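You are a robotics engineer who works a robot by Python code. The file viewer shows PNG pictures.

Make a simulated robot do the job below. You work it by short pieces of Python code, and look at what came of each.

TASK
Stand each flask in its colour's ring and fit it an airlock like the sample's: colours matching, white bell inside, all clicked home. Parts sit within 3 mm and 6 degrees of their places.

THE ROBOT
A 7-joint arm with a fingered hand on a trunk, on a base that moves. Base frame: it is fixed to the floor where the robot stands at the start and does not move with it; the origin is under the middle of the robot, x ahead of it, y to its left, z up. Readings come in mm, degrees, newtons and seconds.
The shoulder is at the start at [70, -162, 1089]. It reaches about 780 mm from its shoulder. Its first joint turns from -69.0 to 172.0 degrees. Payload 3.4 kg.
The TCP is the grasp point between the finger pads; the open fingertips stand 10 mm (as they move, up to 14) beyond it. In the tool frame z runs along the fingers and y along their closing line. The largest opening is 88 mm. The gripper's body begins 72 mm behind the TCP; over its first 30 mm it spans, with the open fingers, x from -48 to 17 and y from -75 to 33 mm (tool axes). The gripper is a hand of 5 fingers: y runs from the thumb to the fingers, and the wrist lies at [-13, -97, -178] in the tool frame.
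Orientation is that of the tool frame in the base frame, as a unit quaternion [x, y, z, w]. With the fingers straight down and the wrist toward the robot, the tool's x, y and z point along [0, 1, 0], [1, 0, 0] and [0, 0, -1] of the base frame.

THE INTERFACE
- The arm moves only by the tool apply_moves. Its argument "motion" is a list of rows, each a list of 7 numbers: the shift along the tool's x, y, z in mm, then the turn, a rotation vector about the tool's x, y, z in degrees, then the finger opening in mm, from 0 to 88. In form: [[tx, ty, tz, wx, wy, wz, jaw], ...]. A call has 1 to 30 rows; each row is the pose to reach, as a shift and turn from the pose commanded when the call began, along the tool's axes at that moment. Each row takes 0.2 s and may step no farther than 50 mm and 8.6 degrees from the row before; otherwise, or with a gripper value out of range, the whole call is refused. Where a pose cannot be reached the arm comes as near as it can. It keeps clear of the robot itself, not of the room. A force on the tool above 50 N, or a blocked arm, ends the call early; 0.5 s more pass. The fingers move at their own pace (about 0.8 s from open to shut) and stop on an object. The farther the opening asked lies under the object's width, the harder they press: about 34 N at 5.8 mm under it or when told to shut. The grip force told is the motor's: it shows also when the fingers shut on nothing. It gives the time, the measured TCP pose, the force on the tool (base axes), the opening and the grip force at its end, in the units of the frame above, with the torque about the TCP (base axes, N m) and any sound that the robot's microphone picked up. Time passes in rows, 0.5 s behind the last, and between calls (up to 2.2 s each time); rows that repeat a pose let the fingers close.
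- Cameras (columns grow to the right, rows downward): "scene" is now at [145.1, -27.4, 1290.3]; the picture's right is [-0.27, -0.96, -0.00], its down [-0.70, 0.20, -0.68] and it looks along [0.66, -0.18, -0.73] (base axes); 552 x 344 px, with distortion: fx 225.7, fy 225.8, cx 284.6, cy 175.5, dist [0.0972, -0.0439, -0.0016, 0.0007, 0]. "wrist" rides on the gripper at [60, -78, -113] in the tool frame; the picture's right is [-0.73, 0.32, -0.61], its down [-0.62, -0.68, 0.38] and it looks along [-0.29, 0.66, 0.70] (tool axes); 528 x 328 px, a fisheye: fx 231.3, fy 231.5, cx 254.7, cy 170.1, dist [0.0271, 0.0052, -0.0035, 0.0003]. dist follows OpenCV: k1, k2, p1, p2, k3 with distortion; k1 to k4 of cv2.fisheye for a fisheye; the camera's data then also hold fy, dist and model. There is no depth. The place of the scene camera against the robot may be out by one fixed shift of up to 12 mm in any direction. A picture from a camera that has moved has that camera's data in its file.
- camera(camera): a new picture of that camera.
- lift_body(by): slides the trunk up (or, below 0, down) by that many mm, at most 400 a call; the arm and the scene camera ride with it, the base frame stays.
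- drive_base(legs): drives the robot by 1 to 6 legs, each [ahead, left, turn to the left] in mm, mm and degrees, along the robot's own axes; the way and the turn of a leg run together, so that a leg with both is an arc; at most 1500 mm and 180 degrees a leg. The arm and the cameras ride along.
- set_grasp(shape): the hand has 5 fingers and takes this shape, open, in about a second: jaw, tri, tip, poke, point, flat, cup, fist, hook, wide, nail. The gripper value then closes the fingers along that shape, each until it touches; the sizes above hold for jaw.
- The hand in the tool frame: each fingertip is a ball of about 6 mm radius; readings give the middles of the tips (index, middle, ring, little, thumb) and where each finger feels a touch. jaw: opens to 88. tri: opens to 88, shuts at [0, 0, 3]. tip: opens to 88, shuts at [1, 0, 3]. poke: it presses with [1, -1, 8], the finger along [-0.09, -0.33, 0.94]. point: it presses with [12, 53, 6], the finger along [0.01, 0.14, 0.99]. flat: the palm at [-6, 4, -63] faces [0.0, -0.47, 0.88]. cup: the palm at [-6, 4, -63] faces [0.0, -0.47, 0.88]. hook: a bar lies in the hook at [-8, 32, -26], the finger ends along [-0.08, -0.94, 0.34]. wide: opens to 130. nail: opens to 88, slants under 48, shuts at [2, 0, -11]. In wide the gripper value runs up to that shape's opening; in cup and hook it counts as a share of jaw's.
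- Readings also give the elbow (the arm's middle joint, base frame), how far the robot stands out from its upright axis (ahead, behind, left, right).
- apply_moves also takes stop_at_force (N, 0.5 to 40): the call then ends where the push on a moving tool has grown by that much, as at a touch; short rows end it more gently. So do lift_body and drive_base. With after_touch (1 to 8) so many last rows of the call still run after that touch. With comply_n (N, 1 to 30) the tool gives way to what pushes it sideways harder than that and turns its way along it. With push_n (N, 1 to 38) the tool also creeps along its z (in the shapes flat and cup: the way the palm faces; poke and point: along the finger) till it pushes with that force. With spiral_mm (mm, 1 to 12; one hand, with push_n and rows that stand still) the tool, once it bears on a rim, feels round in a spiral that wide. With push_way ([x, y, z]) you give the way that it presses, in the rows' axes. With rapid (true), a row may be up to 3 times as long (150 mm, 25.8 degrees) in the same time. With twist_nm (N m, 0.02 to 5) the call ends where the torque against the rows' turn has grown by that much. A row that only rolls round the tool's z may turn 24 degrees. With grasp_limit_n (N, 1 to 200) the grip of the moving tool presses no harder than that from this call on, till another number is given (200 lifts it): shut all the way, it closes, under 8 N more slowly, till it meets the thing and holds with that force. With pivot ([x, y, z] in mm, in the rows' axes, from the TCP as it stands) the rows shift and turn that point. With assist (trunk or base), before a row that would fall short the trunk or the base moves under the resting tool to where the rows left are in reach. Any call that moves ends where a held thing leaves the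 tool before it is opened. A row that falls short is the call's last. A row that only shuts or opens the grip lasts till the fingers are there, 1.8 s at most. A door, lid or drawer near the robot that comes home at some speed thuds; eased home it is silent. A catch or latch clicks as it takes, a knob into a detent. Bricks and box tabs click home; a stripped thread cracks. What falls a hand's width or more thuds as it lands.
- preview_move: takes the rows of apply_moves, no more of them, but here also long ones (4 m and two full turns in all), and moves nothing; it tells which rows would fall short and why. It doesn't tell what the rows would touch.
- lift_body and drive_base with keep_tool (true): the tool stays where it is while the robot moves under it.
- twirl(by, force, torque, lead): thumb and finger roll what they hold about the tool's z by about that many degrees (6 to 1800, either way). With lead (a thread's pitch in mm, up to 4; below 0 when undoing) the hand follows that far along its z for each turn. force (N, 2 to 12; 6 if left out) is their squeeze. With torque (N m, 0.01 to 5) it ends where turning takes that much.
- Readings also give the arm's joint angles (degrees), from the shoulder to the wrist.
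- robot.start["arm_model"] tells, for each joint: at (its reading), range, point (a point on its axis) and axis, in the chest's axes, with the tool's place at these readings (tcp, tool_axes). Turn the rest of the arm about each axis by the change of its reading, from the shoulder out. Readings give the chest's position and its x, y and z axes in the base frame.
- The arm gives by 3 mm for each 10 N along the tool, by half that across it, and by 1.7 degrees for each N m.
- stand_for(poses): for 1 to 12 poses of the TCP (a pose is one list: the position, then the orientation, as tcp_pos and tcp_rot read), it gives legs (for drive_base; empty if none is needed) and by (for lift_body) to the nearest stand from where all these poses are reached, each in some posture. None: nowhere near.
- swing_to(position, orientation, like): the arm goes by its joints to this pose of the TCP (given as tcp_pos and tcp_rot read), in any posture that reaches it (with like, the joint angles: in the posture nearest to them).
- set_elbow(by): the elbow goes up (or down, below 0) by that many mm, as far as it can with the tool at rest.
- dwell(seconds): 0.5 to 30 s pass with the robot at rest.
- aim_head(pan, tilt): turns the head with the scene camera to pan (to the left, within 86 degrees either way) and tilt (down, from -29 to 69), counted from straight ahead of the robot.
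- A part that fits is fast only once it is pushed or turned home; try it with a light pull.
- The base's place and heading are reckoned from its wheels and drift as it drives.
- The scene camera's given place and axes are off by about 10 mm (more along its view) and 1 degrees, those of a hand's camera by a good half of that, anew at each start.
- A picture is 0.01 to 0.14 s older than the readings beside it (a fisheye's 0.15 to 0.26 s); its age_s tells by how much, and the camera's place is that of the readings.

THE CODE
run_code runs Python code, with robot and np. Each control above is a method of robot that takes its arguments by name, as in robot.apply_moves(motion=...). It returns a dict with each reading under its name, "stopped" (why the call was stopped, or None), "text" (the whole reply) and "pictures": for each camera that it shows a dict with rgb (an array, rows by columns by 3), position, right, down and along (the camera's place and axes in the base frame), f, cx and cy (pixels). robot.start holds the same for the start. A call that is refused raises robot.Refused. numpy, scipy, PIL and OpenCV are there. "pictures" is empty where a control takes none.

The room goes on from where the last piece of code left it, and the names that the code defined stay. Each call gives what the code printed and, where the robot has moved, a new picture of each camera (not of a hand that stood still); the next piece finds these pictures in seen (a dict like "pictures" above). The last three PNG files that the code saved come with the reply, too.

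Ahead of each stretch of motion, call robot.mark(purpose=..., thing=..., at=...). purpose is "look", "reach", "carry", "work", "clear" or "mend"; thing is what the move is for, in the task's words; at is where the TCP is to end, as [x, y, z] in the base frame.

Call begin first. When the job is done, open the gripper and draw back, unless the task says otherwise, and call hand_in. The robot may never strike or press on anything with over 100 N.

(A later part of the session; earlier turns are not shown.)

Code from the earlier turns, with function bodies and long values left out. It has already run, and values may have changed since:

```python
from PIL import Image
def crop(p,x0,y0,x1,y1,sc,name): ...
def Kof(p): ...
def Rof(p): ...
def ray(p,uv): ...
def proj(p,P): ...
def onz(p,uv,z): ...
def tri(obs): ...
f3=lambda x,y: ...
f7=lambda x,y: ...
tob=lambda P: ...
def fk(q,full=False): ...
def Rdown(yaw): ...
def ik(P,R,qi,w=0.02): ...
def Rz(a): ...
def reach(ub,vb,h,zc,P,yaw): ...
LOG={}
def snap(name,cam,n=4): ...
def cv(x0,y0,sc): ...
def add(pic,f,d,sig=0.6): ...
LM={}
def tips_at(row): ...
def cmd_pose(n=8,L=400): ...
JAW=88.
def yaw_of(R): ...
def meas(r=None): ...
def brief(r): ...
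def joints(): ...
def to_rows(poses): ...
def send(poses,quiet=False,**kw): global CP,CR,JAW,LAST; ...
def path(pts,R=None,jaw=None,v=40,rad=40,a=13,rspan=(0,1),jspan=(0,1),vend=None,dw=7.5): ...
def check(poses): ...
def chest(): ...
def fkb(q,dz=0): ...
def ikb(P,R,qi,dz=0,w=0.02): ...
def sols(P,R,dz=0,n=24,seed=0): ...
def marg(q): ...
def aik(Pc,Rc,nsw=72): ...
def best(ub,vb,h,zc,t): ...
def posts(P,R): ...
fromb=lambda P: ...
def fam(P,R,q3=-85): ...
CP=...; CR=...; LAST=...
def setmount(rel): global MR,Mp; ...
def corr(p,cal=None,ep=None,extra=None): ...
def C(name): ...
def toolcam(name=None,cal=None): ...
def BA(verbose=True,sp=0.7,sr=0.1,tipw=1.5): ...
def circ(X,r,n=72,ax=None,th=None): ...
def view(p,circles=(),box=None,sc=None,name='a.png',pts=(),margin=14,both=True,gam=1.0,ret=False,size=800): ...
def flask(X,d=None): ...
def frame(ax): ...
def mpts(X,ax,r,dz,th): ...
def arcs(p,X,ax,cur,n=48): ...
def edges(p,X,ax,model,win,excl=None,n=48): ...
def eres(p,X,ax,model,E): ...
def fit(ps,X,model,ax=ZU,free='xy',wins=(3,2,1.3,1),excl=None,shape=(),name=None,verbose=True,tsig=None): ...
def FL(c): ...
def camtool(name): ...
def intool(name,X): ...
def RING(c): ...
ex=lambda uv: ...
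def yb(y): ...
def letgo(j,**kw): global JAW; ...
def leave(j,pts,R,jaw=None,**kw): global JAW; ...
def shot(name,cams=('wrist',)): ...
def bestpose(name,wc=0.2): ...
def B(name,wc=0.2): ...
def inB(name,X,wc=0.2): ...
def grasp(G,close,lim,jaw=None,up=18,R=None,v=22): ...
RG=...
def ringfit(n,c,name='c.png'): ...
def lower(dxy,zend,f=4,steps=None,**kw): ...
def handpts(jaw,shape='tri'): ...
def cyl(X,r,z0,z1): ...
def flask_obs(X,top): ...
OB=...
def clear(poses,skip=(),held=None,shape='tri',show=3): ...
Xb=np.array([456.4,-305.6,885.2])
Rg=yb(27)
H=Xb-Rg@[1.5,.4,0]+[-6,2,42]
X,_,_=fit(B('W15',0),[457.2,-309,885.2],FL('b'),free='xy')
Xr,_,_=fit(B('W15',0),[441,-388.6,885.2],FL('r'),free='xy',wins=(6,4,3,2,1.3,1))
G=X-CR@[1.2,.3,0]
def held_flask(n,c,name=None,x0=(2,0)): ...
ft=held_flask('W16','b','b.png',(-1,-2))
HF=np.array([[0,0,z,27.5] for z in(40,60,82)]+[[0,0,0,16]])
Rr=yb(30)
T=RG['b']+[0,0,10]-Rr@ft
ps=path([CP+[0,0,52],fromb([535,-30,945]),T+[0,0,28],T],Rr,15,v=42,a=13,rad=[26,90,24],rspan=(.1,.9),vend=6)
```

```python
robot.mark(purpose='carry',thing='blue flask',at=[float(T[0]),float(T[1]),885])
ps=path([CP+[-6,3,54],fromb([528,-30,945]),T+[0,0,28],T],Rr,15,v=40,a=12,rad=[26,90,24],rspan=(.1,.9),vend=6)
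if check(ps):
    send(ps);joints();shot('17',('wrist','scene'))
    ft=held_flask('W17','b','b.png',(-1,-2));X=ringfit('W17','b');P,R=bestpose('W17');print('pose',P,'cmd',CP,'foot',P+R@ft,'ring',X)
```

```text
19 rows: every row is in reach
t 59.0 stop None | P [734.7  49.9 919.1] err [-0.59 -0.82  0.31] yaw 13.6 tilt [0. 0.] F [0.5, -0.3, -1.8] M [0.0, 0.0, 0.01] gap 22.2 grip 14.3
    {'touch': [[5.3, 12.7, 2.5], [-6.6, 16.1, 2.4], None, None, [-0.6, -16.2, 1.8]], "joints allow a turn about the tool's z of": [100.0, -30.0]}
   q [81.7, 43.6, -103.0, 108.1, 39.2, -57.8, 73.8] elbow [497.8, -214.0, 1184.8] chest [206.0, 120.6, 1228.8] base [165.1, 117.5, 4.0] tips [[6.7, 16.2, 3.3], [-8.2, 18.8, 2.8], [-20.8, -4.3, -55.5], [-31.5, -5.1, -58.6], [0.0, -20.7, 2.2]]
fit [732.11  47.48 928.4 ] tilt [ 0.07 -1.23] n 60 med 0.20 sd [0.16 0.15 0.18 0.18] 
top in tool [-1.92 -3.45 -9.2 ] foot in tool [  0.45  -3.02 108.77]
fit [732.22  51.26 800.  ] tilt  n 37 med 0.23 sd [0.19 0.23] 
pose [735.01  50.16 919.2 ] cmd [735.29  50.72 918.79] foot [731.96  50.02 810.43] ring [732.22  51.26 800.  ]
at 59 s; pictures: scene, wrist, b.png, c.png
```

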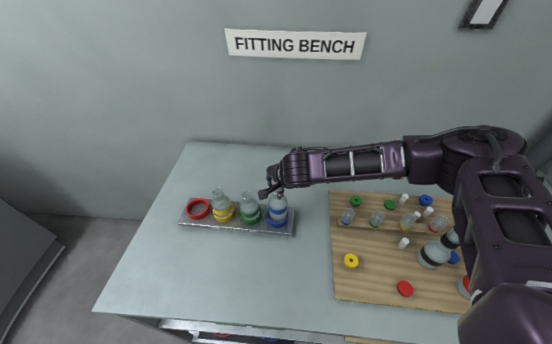

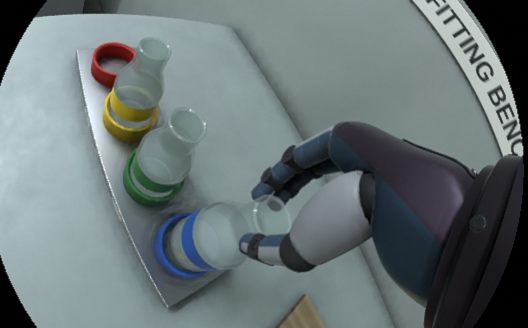

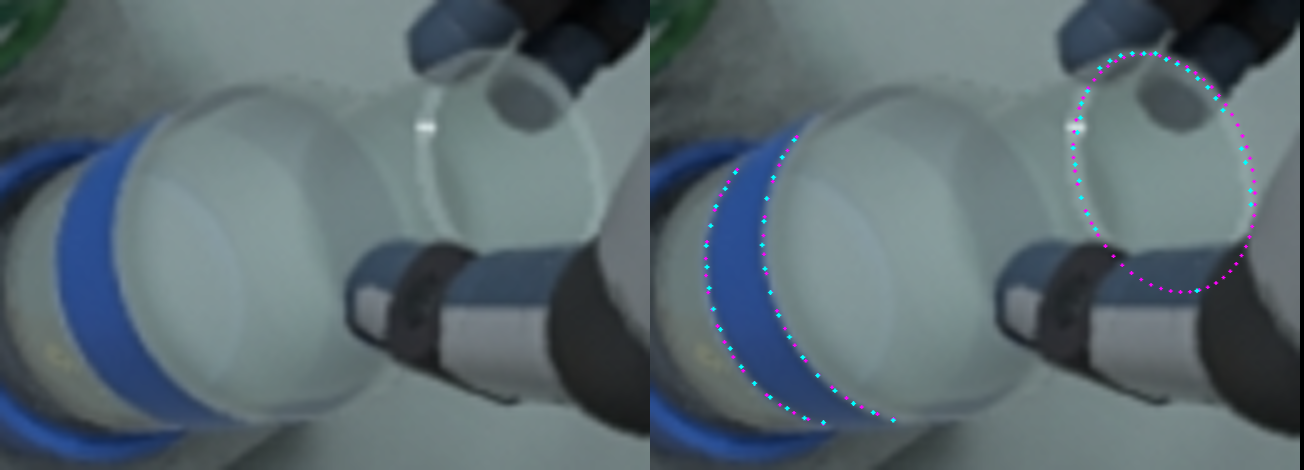

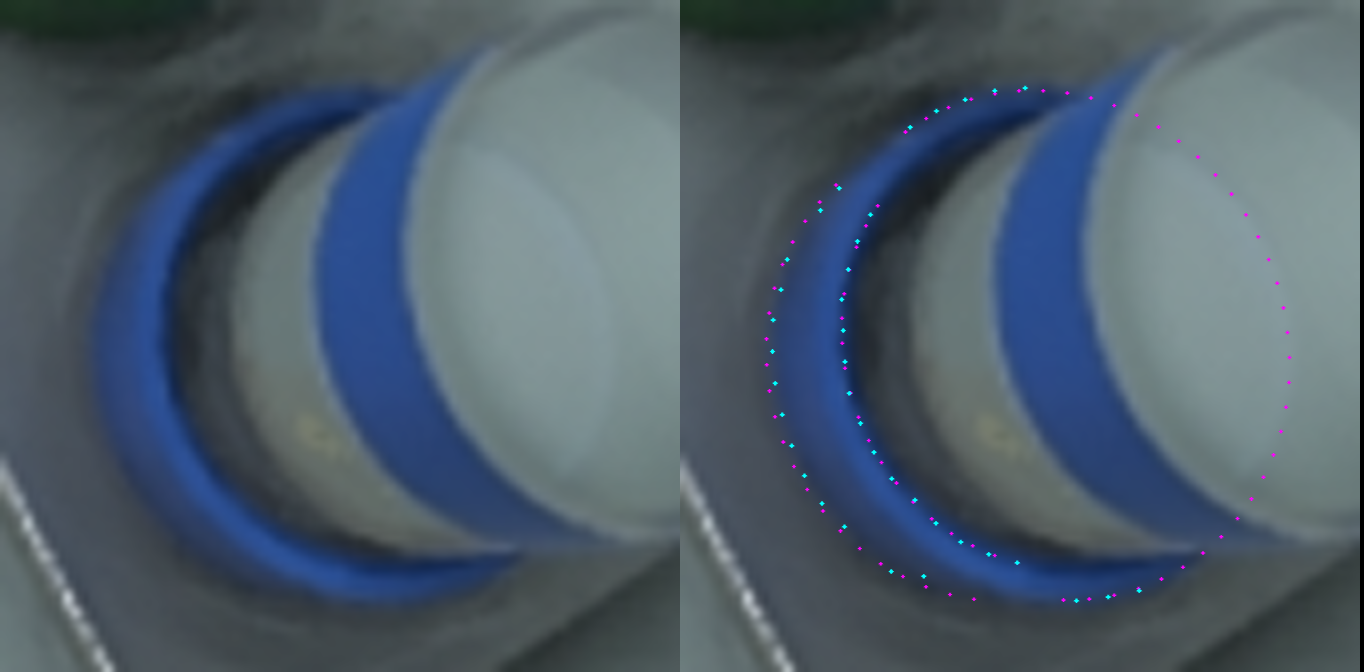

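```python
lower([.5,.7],880);print(CP);shot('18')
OB['fl_b']=flask_obs(RG['b'],894);OB['fl_r']=flask_obs(LM['fl_r'],885)
Rg=yb(-12);H=LM['fl_r']-Rg@[1.5,.3,0]+[0,0,40]
ps=leave(50,[CP+[0,0,58],fromb([515,-70,935]),H],Rg,46,v=45,a=15,rad=[40,90],rspan=(.55,1),vend=7)
check(ps);clear(ps+[(H-[0,0,49],Rg,46)],skip=('fl_b',))
```

```text
t 61.3 stop stopped in row 8: the force on the tool changed by as much as was asked; the commanded pose now lies on the row's line, as far along as the tool got | P [735.7  51.7 888. ] err [-0.51  0.47  0.61] yaw 13.6 tilt [0. 0.] F [0.1, 0.4, -1.0] M [0.04, 0.04, -0.02] gap 22.3 grip 14.1
    {'touch': [[5.4, 11.8, 2.9], [-7.3, 15.2, 2.7], None, None, [-1.2, -16.6, 2.2]], "joints allow a turn about the tool's z of": [100.0, -30.0], 'stopped in row 8': "the force on the tool changed by as much as was asked; the commanded pose now lies on the row's line, as far along as the tool got"}
[736.21  51.23 887.39]
19 rows: every row is in reach
clearance [('fl_r', 5.8, 19, [0.0, -29.0, 2.0]), ('sample', 8.2, 14, [10.0, 41.0, -30.0]), ('fl_g', 39.9, 0, [9.0, 40.0, -14.0])]
at 61 s; pictures: scene, wrist
```

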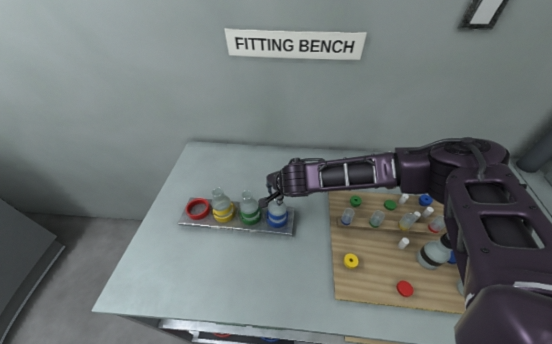

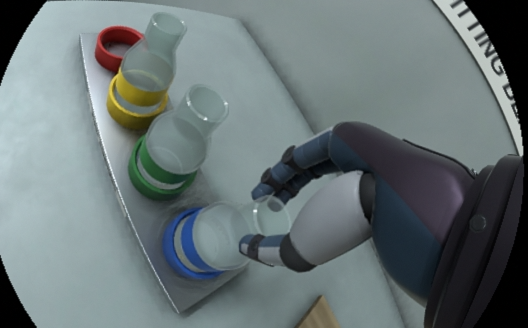

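```python
ps=leave(50,[CP+[0,0,58],fromb([505,-80,935]),fromb([497,-190,928]),H],Rg,46,v=45,a=15,rad=[40,70,40],rspan=(.6,1),vend=7)
robot.mark(purpose='reach',thing='red flask',at=[442,-393,876])
if check(ps) and clear(ps,skip=('fl_b',))>15:
    send(ps);joints();shot('19',('wrist','scene'))
    crop(LOG['W19'],0,0,528,328,3,'a.png')
    X,_,_=fit(B('W19',0),LM['fl_r'],FL('r'),free='xy',wins=(6,4,3,2,1.3,1),name='b.png');print(bestpose('W19',0)[0],CP)
```

```text
20 rows: every row is in reach
clearance [('sample', 30.0, 15, [10.0, 42.0, -36.0]), ('fl_r', 31.4, 17, [-7.0, 29.0, 3.0]), ('fl_g', 39.9, 0, [9.0, 40.0, -14.0])]
t 67.3 stop None | P [ 441.3 -393.6  925.6] err [0.05 0.32 0.4 ] yaw -28.2 tilt [-0.02  0.26] F [-0.3, -0.1, -0.9] M [0.0, 0.02, 0.01] gap 47.0 grip 0.0
    {"joints allow a turn about the tool's z of": [60.0, -10.0]}
   q [75.3, 126.3, -113.0, 116.2, 45.4, -22.5, 53.2] elbow [104.1, -313.5, 1256.4] chest [204.5, 118.7, 1229.5] base [165.1, 117.5, 4.0] tips [[6.6, 29.7, 3.4], [-8.5, 29.1, 4.0], [-21.1, -6.0, -46.7], [-31.0, -6.7, -53.1], [0.9, -30.9, 3.2]]
fit [ 443.16 -392.83  885.2 ] tilt  n 79 med 0.24 sd [0.13 0.11] 
[ 440.84 -394.12  925.54] [ 441.25 -393.92  925.2 ]
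at 67 s; pictures: scene, wrist, a.png, b.png
```

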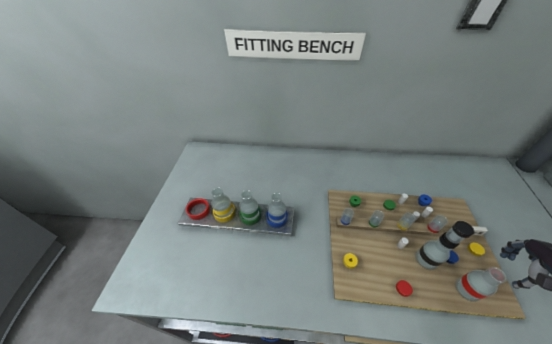

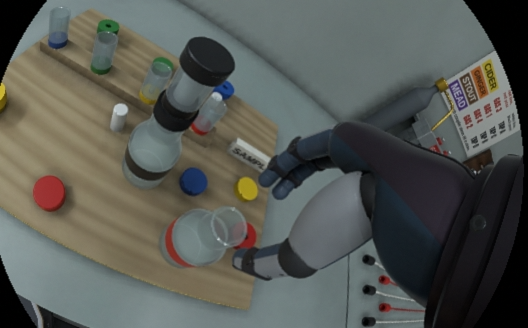

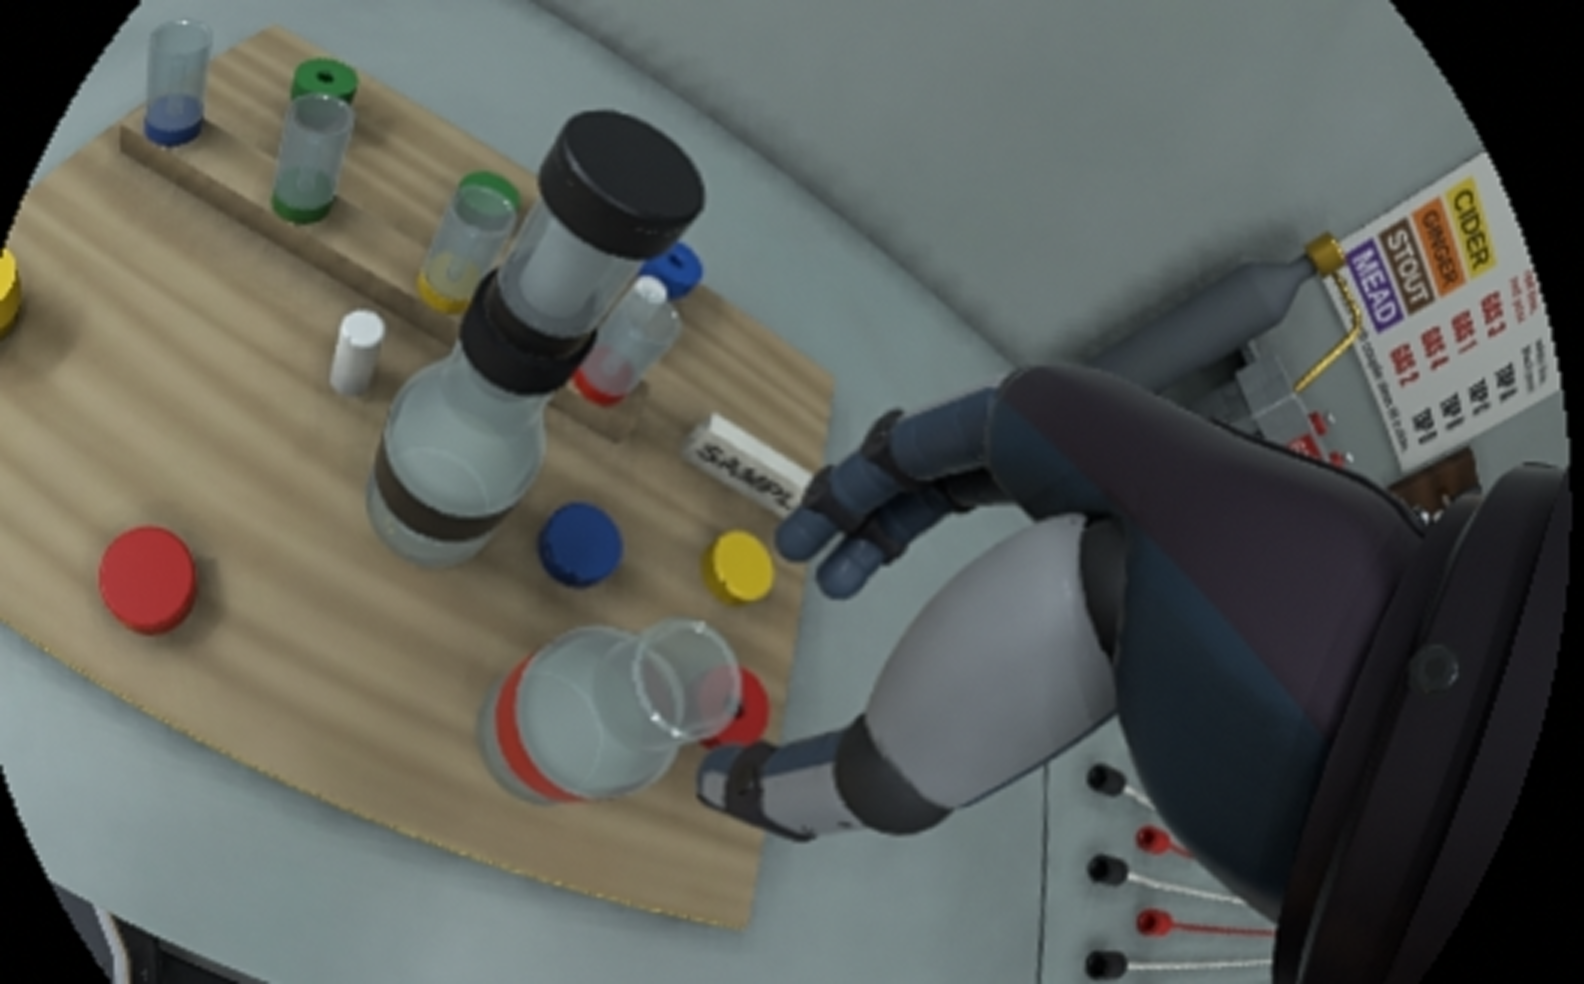

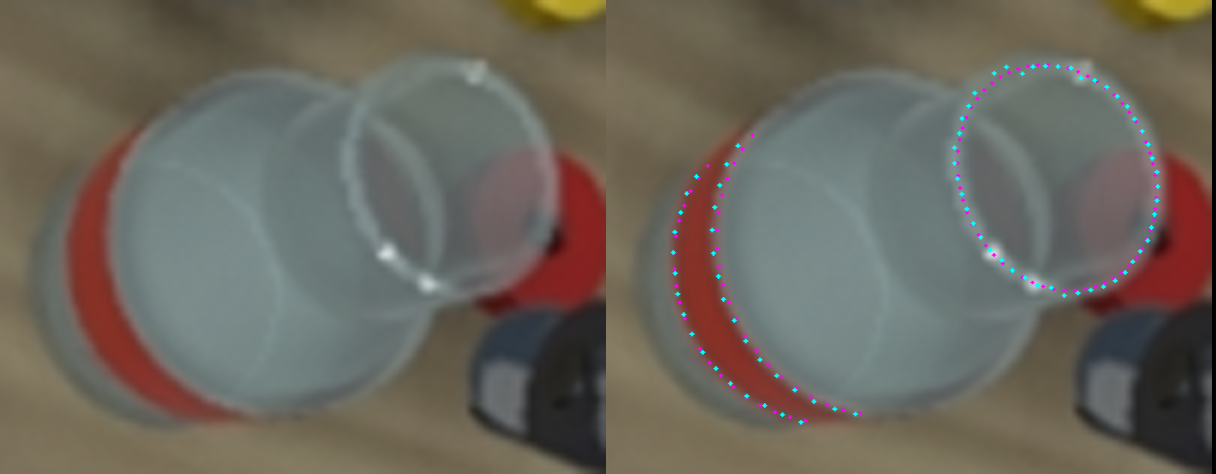

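```python
G=np.array([443.3,-392.7,876])-CR@[1.3,.0,0]
grasp(G,15,14,jaw=46,up=26,v=20);joints();shot('20')
ft=held_flask('W20','r','b.png',(1,0))
Rr=yb(42);T=RG['r']+[-.5,.5,10]-Rr@ft;print(T,tob(T))
HFF=np.vstack([HF]+[[[24*np.cos(a),24*np.sin(a),105,4]] for a in np.arange(12)*np.pi/6])
ps=path([CP+[0,0,50],fromb([497,-190,932]),fromb([505,-60,938]),fromb([600,470,940]),T+[0,0,18],T],Rr,15,v=46,a=13,rad=[24,35,60,70,16],rspan=(.04,.4),vend=6)
check(ps);clear(ps,skip=('fl_r',),held=HFF,show=5)
```

```text
7 rows: every row is in reach
t 70.2 stop None | P [ 442.4 -393.7  875.4] err [-0.29  0.15 -0.6 ] yaw -28.2 tilt [-0.02  0.26] F [0.0, -0.1, 0.4] M [-0.02, 0.0, 0.02] gap 24.7 grip 13.4
    {'touch': [[6.5, 16.2, 3.2], [-5.7, 15.2, 3.4], None, None, [-0.1, -15.4, 1.4]], "joints allow a turn about the tool's z of": [80.0, -120.0]}
   q [85.6, 122.5, -126.5, 110.8, 32.9, -21.0, 61.3] elbow [117.7, -319.8, 1219.6] chest [204.5, 118.6, 1229.5] base [165.1, 117.5, 4.0] tips [[6.7, 19.3, 3.2], [-7.2, 17.7, 3.1], [-20.4, -5.6, -51.2], [-29.7, -6.7, -56.0], [0.3, -19.8, 3.0]]
fit [ 443.73 -392.43  884.72] tilt [ 0.5  -0.38] n 75 med 0.32 sd [0.18 0.13 0.23 0.15] 
top in tool [ 2.2   0.31 -9.2 ] foot in tool [  2.    -0.89 108.8 ]
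[812.97 295.69 918.8 ] [698.07 510.94 918.8 ]
26 rows: every row is in reach
clearance [('fl_y', 22.7, 21, [-21.0, -12.0, 105.0]), ('bu_r', 29.6, 0, [-21.0, 12.0, 105.0]), ('bu_y', 30.9, 9, [-21.0, 12.0, 105.0]), ('cap_b', 35.4, 0, [12.0, 21.0, 105.0]), ('sample', 37.4, 3, [10.0, 34.0, -36.0])]
at 70 s; pictures: scene, wrist, b.png
```

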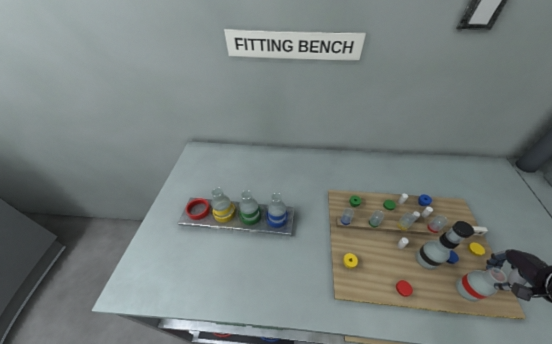

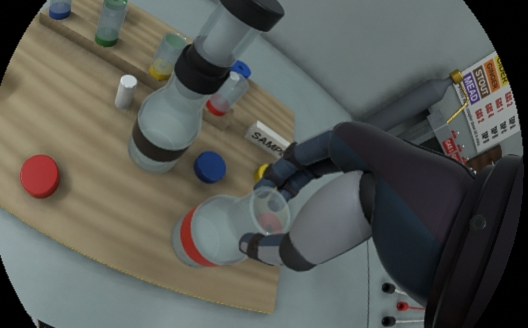

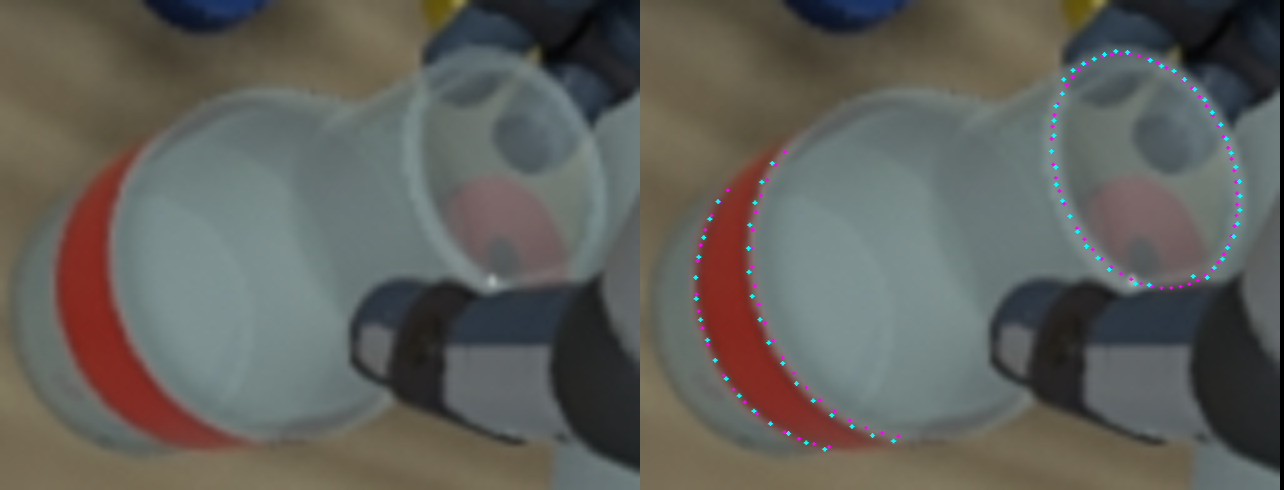

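```python
ps=path([CP+[0,0,50],fromb([497,-190,932]),fromb([508,-60,938]),fromb([605,495,940]),T+[0,0,18],T],Rr,15,v=46,a=13,rad=[24,35,60,65,16],rspan=(.04,.4),vend=6)
robot.mark(purpose='carry',thing='red flask',at=[float(T[0]),float(T[1]),885])
if check(ps) and clear(ps,skip=('fl_r',),held=HFF)>20:
    send(ps);joints();shot('21',('wrist','scene'))
    ft=held_flask('W21','r','b.png',(2,0));X=ringfit('W21','r');P,R=bestpose('W21',0);print('pose',bestpose('W21')[0],'cmd',CP,'foot',bestpose('W21')[0]+R@ft,'ring',X)
```

```text
26 rows: every row is in reach
clearance [('fl_y', 28.5, 22, [-21.0, -12.0, 105.0]), ('bu_r', 29.6, 0, [-21.0, 12.0, 105.0]), ('bu_y', 30.5, 9, [-21.0, 12.0, 105.0])]
t 76.0 stop None | P [816.  293.8 916.1] err [ 3.03 -1.89 -2.7 ] yaw 26.0 tilt [-0.74 -0.75] F [-0.1, -1.0, -1.0] M [-0.01, 0.05, 0.02] gap 24.1 grip 13.9
    {'touch': [[7.0, 15.8, 2.9], [-5.9, 15.3, 3.5], None, None, [-0.4, -15.9, 1.7]], "joints allow a turn about the tool's z of": [10.0, 0.0]}
   q [76.9, -4.4, -91.3, 48.8, 54.6, -51.2, 42.6] elbow [541.9, 35.6, 1155.8] chest [207.3, 121.1, 1229.2] base [165.1, 117.5, 4.0] tips [[7.9, 19.1, 3.2], [-7.2, 17.7, 3.1], [-21.4, -3.5, -54.6], [-30.9, -5.0, -59.2], [0.3, -19.6, 2.4]]
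fit [814.53 296.47 925.95] tilt [1.41 1.67] n 75 med 0.21 sd [0.13 0.09 0.15 0.21] 
top in tool [ 2.6   0.04 -9.2 ] foot in tool [  1.5   -1.98 108.77]
fit [810.29 296.27 800.  ] tilt  n 39 med 0.23 sd [0.17 0.16] 
pose [815.52 293.99 916.76] cmd [812.97 295.69 918.8 ] foot [811.63 293.02 808.03] ring [810.29 296.27 800.  ]
at 76 s; pictures: scene, wrist, b.png, c.png
```

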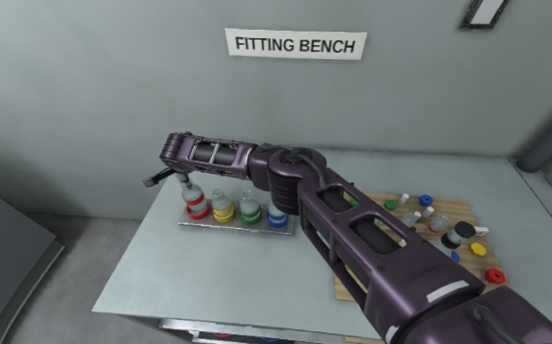

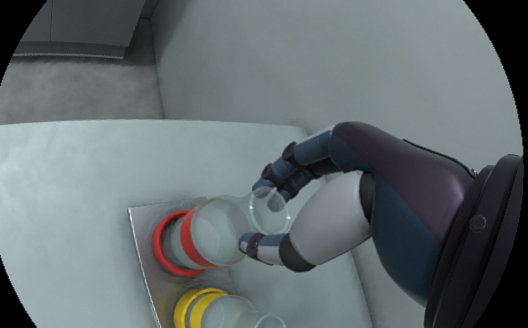

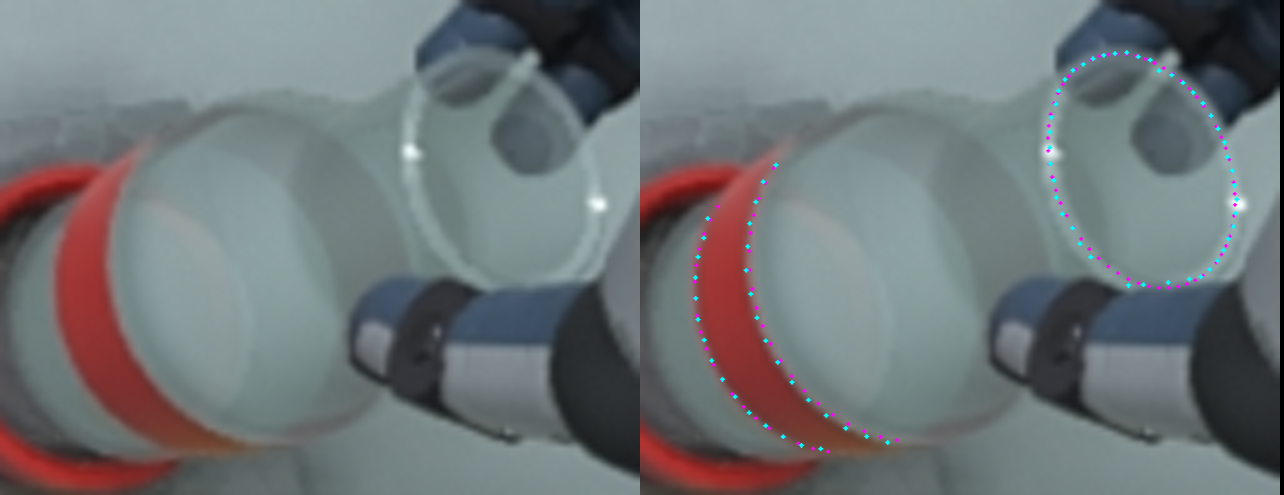

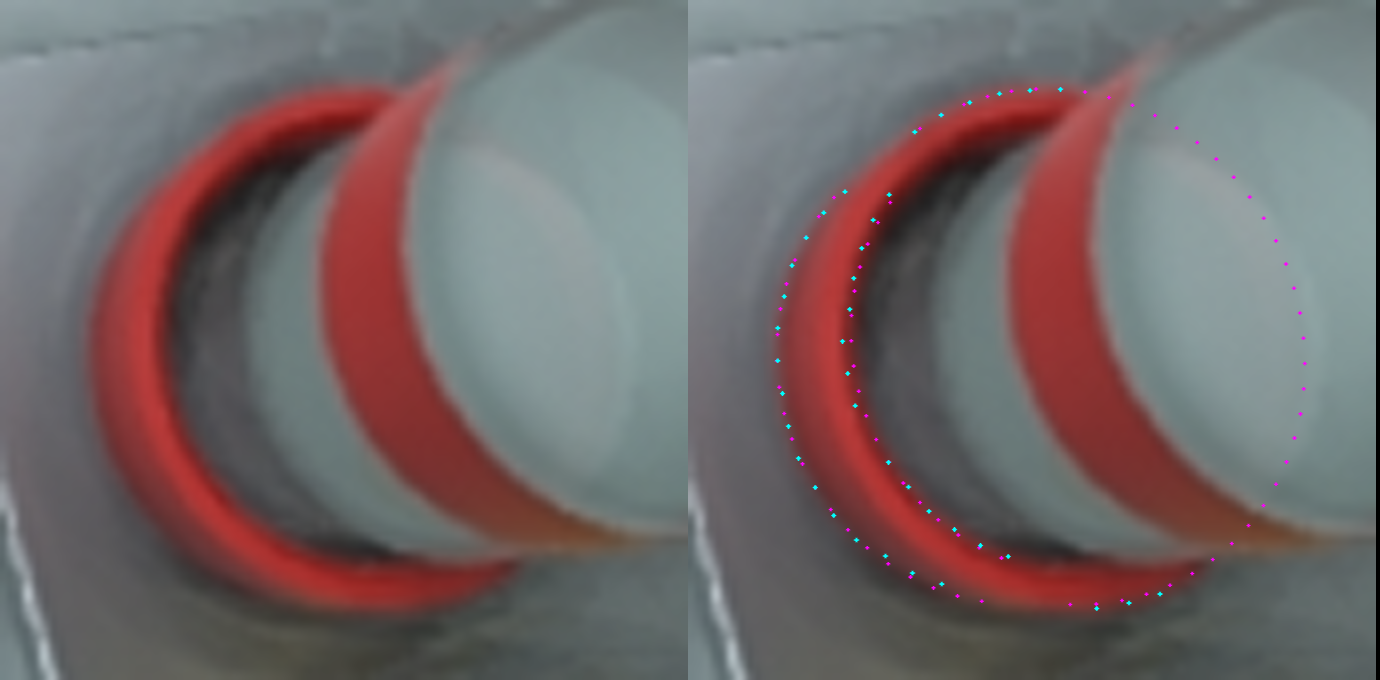

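```python
lower([-.3,1.4],880,f=3.5,steps=[1.5,4,7,11,16,21,26,30,33,36,39]);print(CP);joints();shot('22')
```

```text
t 77.0 stop None | P [813.7 296.3 911.5] err [ 1.03 -0.79 31.7 ] yaw 26.2 tilt [-0.64 -0.82] F [-0.4, -0.1, -1.8] M [0.01, 0.01, -0.02] gap 24.1 grip 13.7
    {'touch': [[6.7, 15.4, 3.2], [-6.7, 14.7, 3.4], None, None, [-0.3, -16.6, 2.4]], 'out of reach, approached as far as the arm can': 'row 4 (row 4: the arm is stretched; short by 5.0 mm and 0.0 degrees)', "joints allow a turn about the tool's z of": [10.0, 0.0]}
[812.67 297.09 879.8 ]
   q [76.3, -4.9, -91.5, 48.3, 54.0, -50.7, 42.7] elbow [535.8, 34.5, 1151.2] chest [207.3, 121.2, 1229.2] base [165.1, 117.6, 4.0] tips [[7.9, 19.1, 3.2], [-7.2, 17.7, 3.1], [-21.4, -3.5, -54.6], [-30.9, -5.0, -59.2], [0.3, -19.6, 2.4]]
at 77 s; pictures: scene, wrist
```

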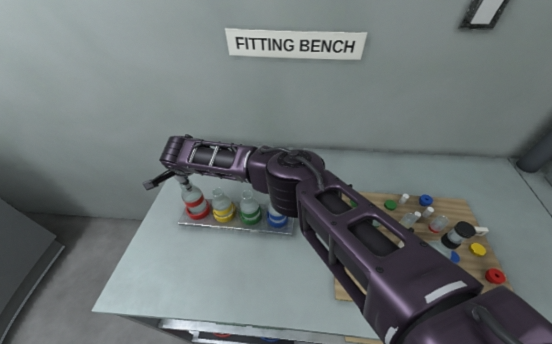

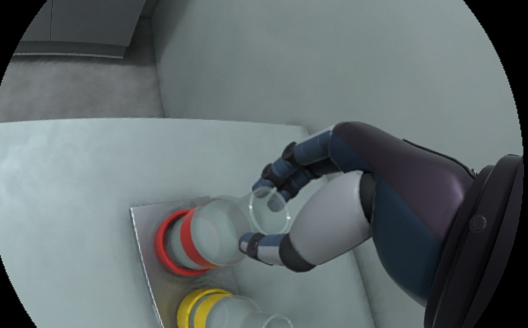

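```python
def send(poses,quiet=False,**kw):
    global CP,CR,JAW,LAST
    r=robot.apply_moves(motion=to_rows(poses),**kw);LAST=r;JAW=poses[-1][2]
    if r['stopped'] or 'out of reach' in r['text'] or any(k in kw for k in('push_n','comply_n','spiral_mm','assist')):
        CP,CR,_=cmd_pose()
    else: CP,CR=np.array(poses[-1][0],float),poses[-1][1]
    if not quiet: brief(r)
    return r
CP,CR,_=cmd_pose();print(CP,yaw_of(CR),np.degrees(CR[:2,2]));LOG['W22']['cmd']=(CP.copy(),CR.copy())
ft=held_flask('W22','r','b.png',(2,0));X=ringfit('W22','r');P,R=bestpose('W22');print('pose',P,'foot',P+R@ft,'ring',X)
```

```text
[811.24 296.37 912.18] 25.795299255195637 [0.16 0.04]
fit [812.48 298.42 920.53] tilt [1.15 1.79] n 75 med 0.21 sd [0.15 0.09 0.16 0.19] 
top in tool [ 2.69 -0.07 -9.2 ] foot in tool [  1.23  -1.9  108.77]
fit [809.68 296.81 800.  ] tilt  n 39 med 0.24 sd [0.16 0.19] 
pose [813.62 295.92 911.34] foot [810.12 294.72 802.61] ring [809.68 296.81 800.  ]
at 77 s; pictures: scene, wrist, b.png, c.png
```

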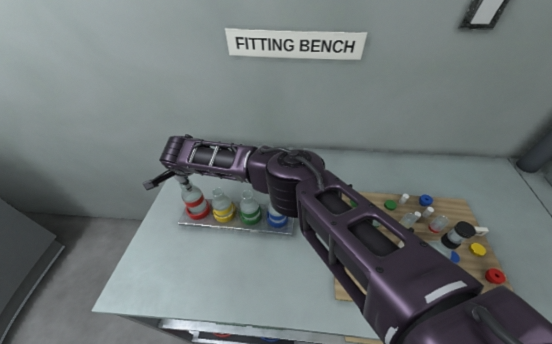

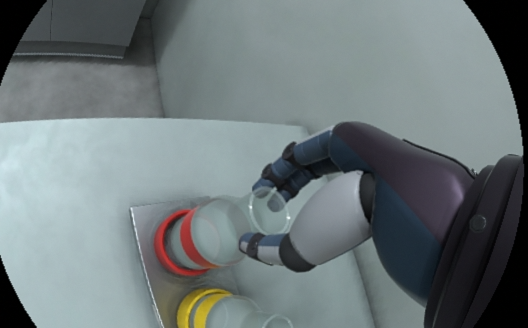

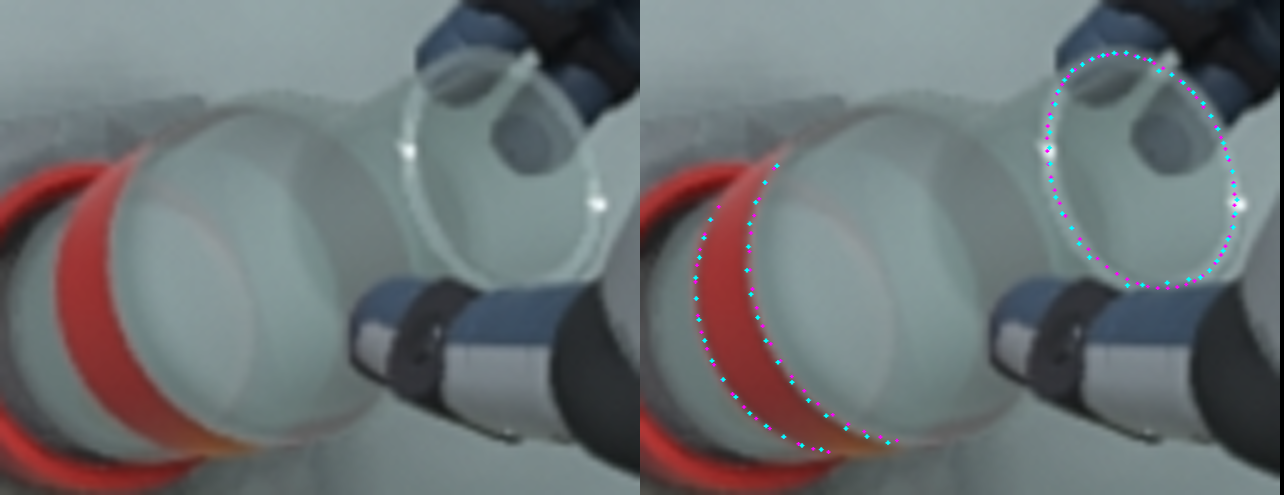

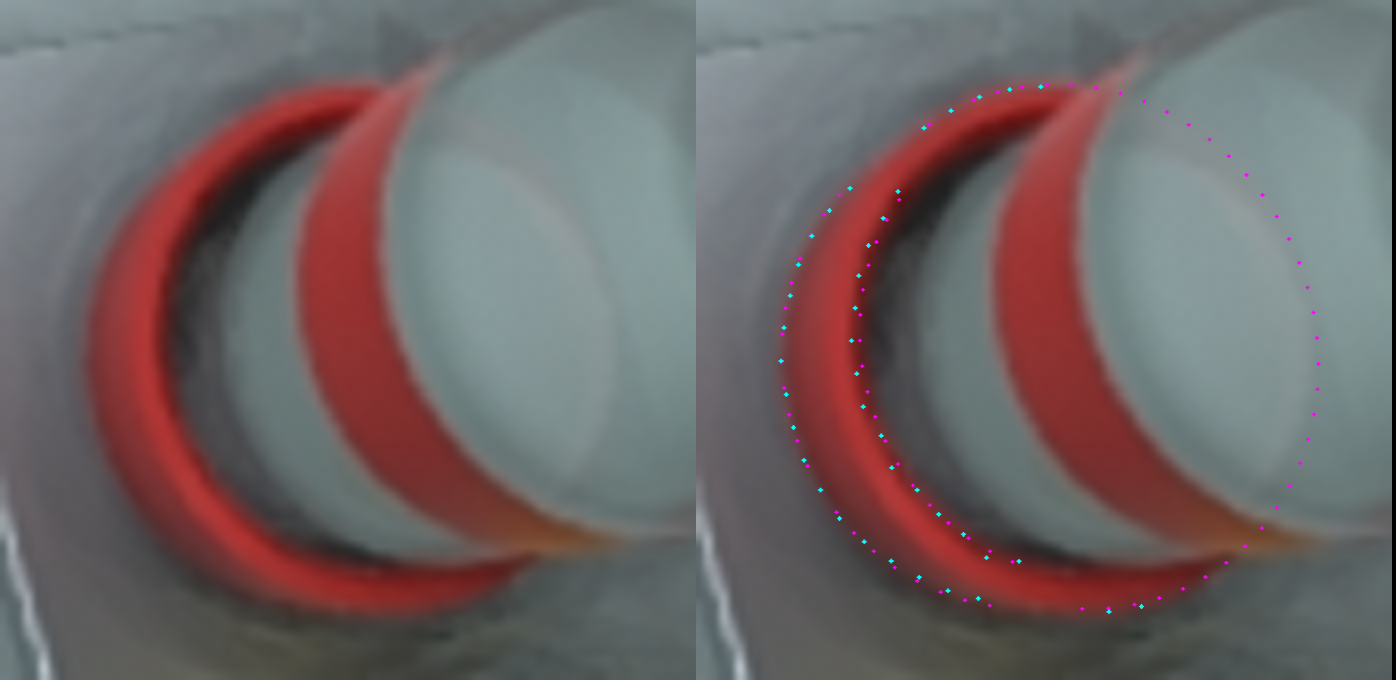

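```python
LAST=robot.lift_body(by=-29,stop_at_force=3.5);CP,CR,_=cmd_pose();brief(LAST);print(CP);joints();shot('23')
crop(LOG['W23'],100,130,340,328,5,'a.png')
```

```text
t 79.5 stop the force on the tool changed by as much as was asked; the commanded pose is now the measured one | P [811.7 294.5 885.6] err [ 1.3   0.94 -0.46] yaw 26.2 tilt [ 0.26 -0.02] F [0.6, 0.7, -1.1] M [0.01, 0.0, 0.01] gap 23.9 grip 13.9
    {'touch': [[6.6, 15.1, 2.8], [-5.0, 14.8, 3.2], None, None, [0.5, -16.3, 2.6]]}
[810.4  293.56 886.06]
   q [75.7, -3.1, -90.4, 51.9, 50.8, -51.2, 45.2] elbow [538.4, 29.4, 1124.4] chest [205.5, 120.8, 1201.1] base [165.1, 117.5, 4.0] tips [[7.9, 19.1, 3.2], [-7.2, 17.7, 3.1], [-21.4, -3.5, -54.6], [-30.9, -5.0, -59.2], [1.2, -19.8, 2.2]]
at 80 s; pictures: scene, wrist, a.png
```

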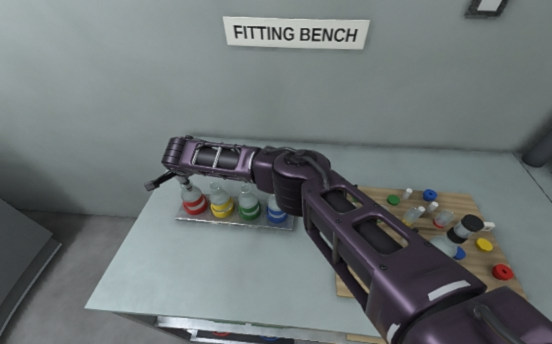

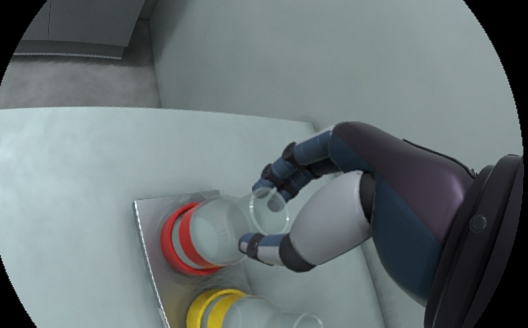

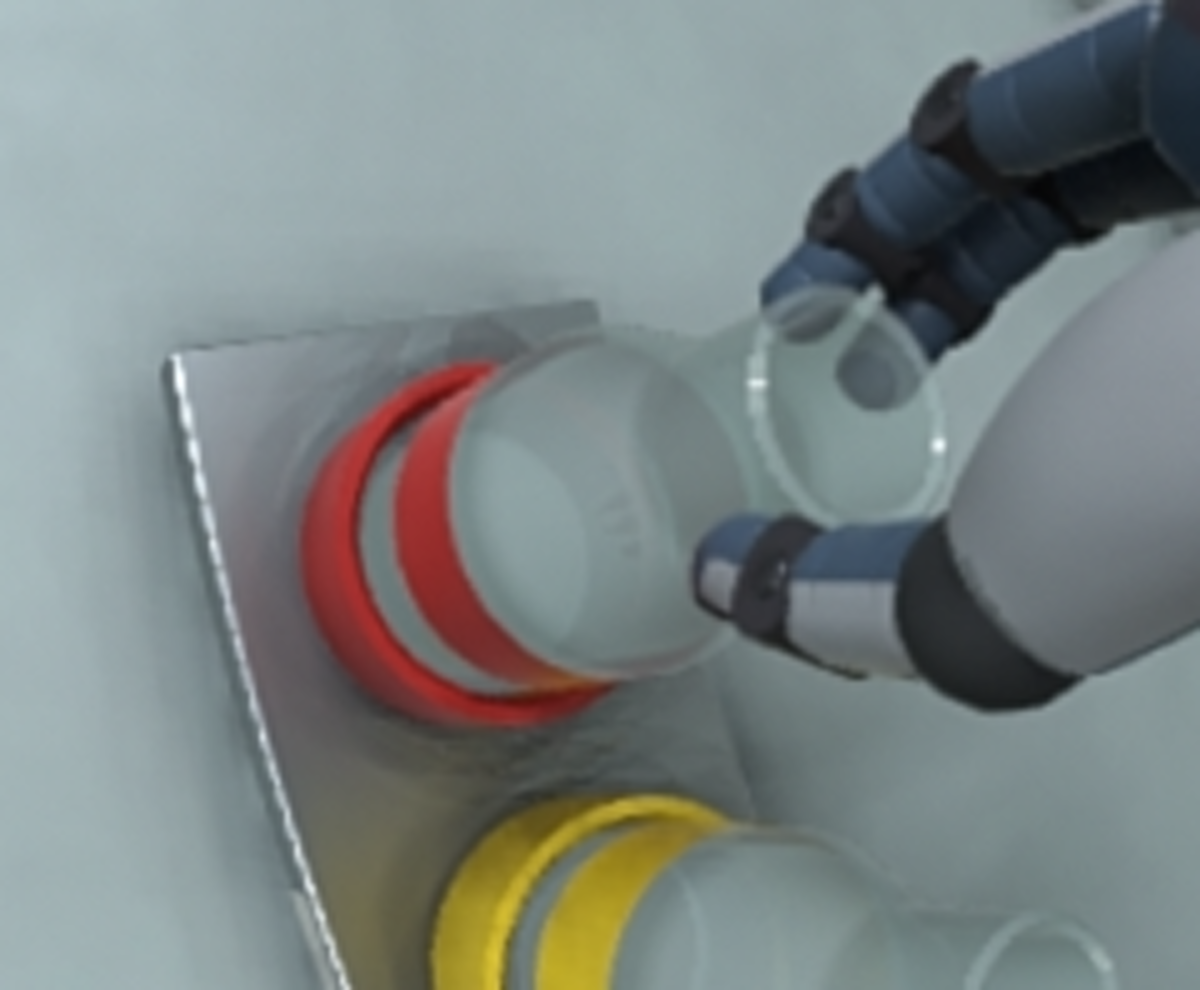

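```python
def BU(c,hf=12,rp=13.5,hp=30): return [(17.5,0,'far',c+'i',-.05),(17.5,-hf,'near',c+'i',.1),(4.5,0,'all','dark')]
def tile(ims,name):
    h=max(i.shape[0] for i in ims);Image.fromarray(np.hstack([np.pad(i,((0,h-i.shape[0]),(0,4),(0,0))) for i in ims])).save(name)
X=LM['bu_y'];Xg=LM['bu_g']
cs=lambda X:[circ(X,17.5),circ(X-[0,0,12],17.5),circ(X-[0,0,30],13)]
tile([view(B('W16'),cs(X),ret=True,both=False,size=500,margin=6),view(B('W6'),cs(Xg),ret=True,both=False,size=500,margin=6),view(B('W5'),cs(Xg),ret=True,both=False,size=500,margin=6)],'a.png')
view(B('W19'),[],box=[115,30,245,195],sc=8,both=False,name='b.png',gam=.6)
view(B('W20'),[],box=[120,0,290,180],sc=7,both=False,name='c.png',gam=.6)
```

```text
b.png box [115, 30, 245, 195] sc 8
c.png box [120, 0, 290, 180] sc 7
at 80 s; pictures: a.png, b.png, c.png
```

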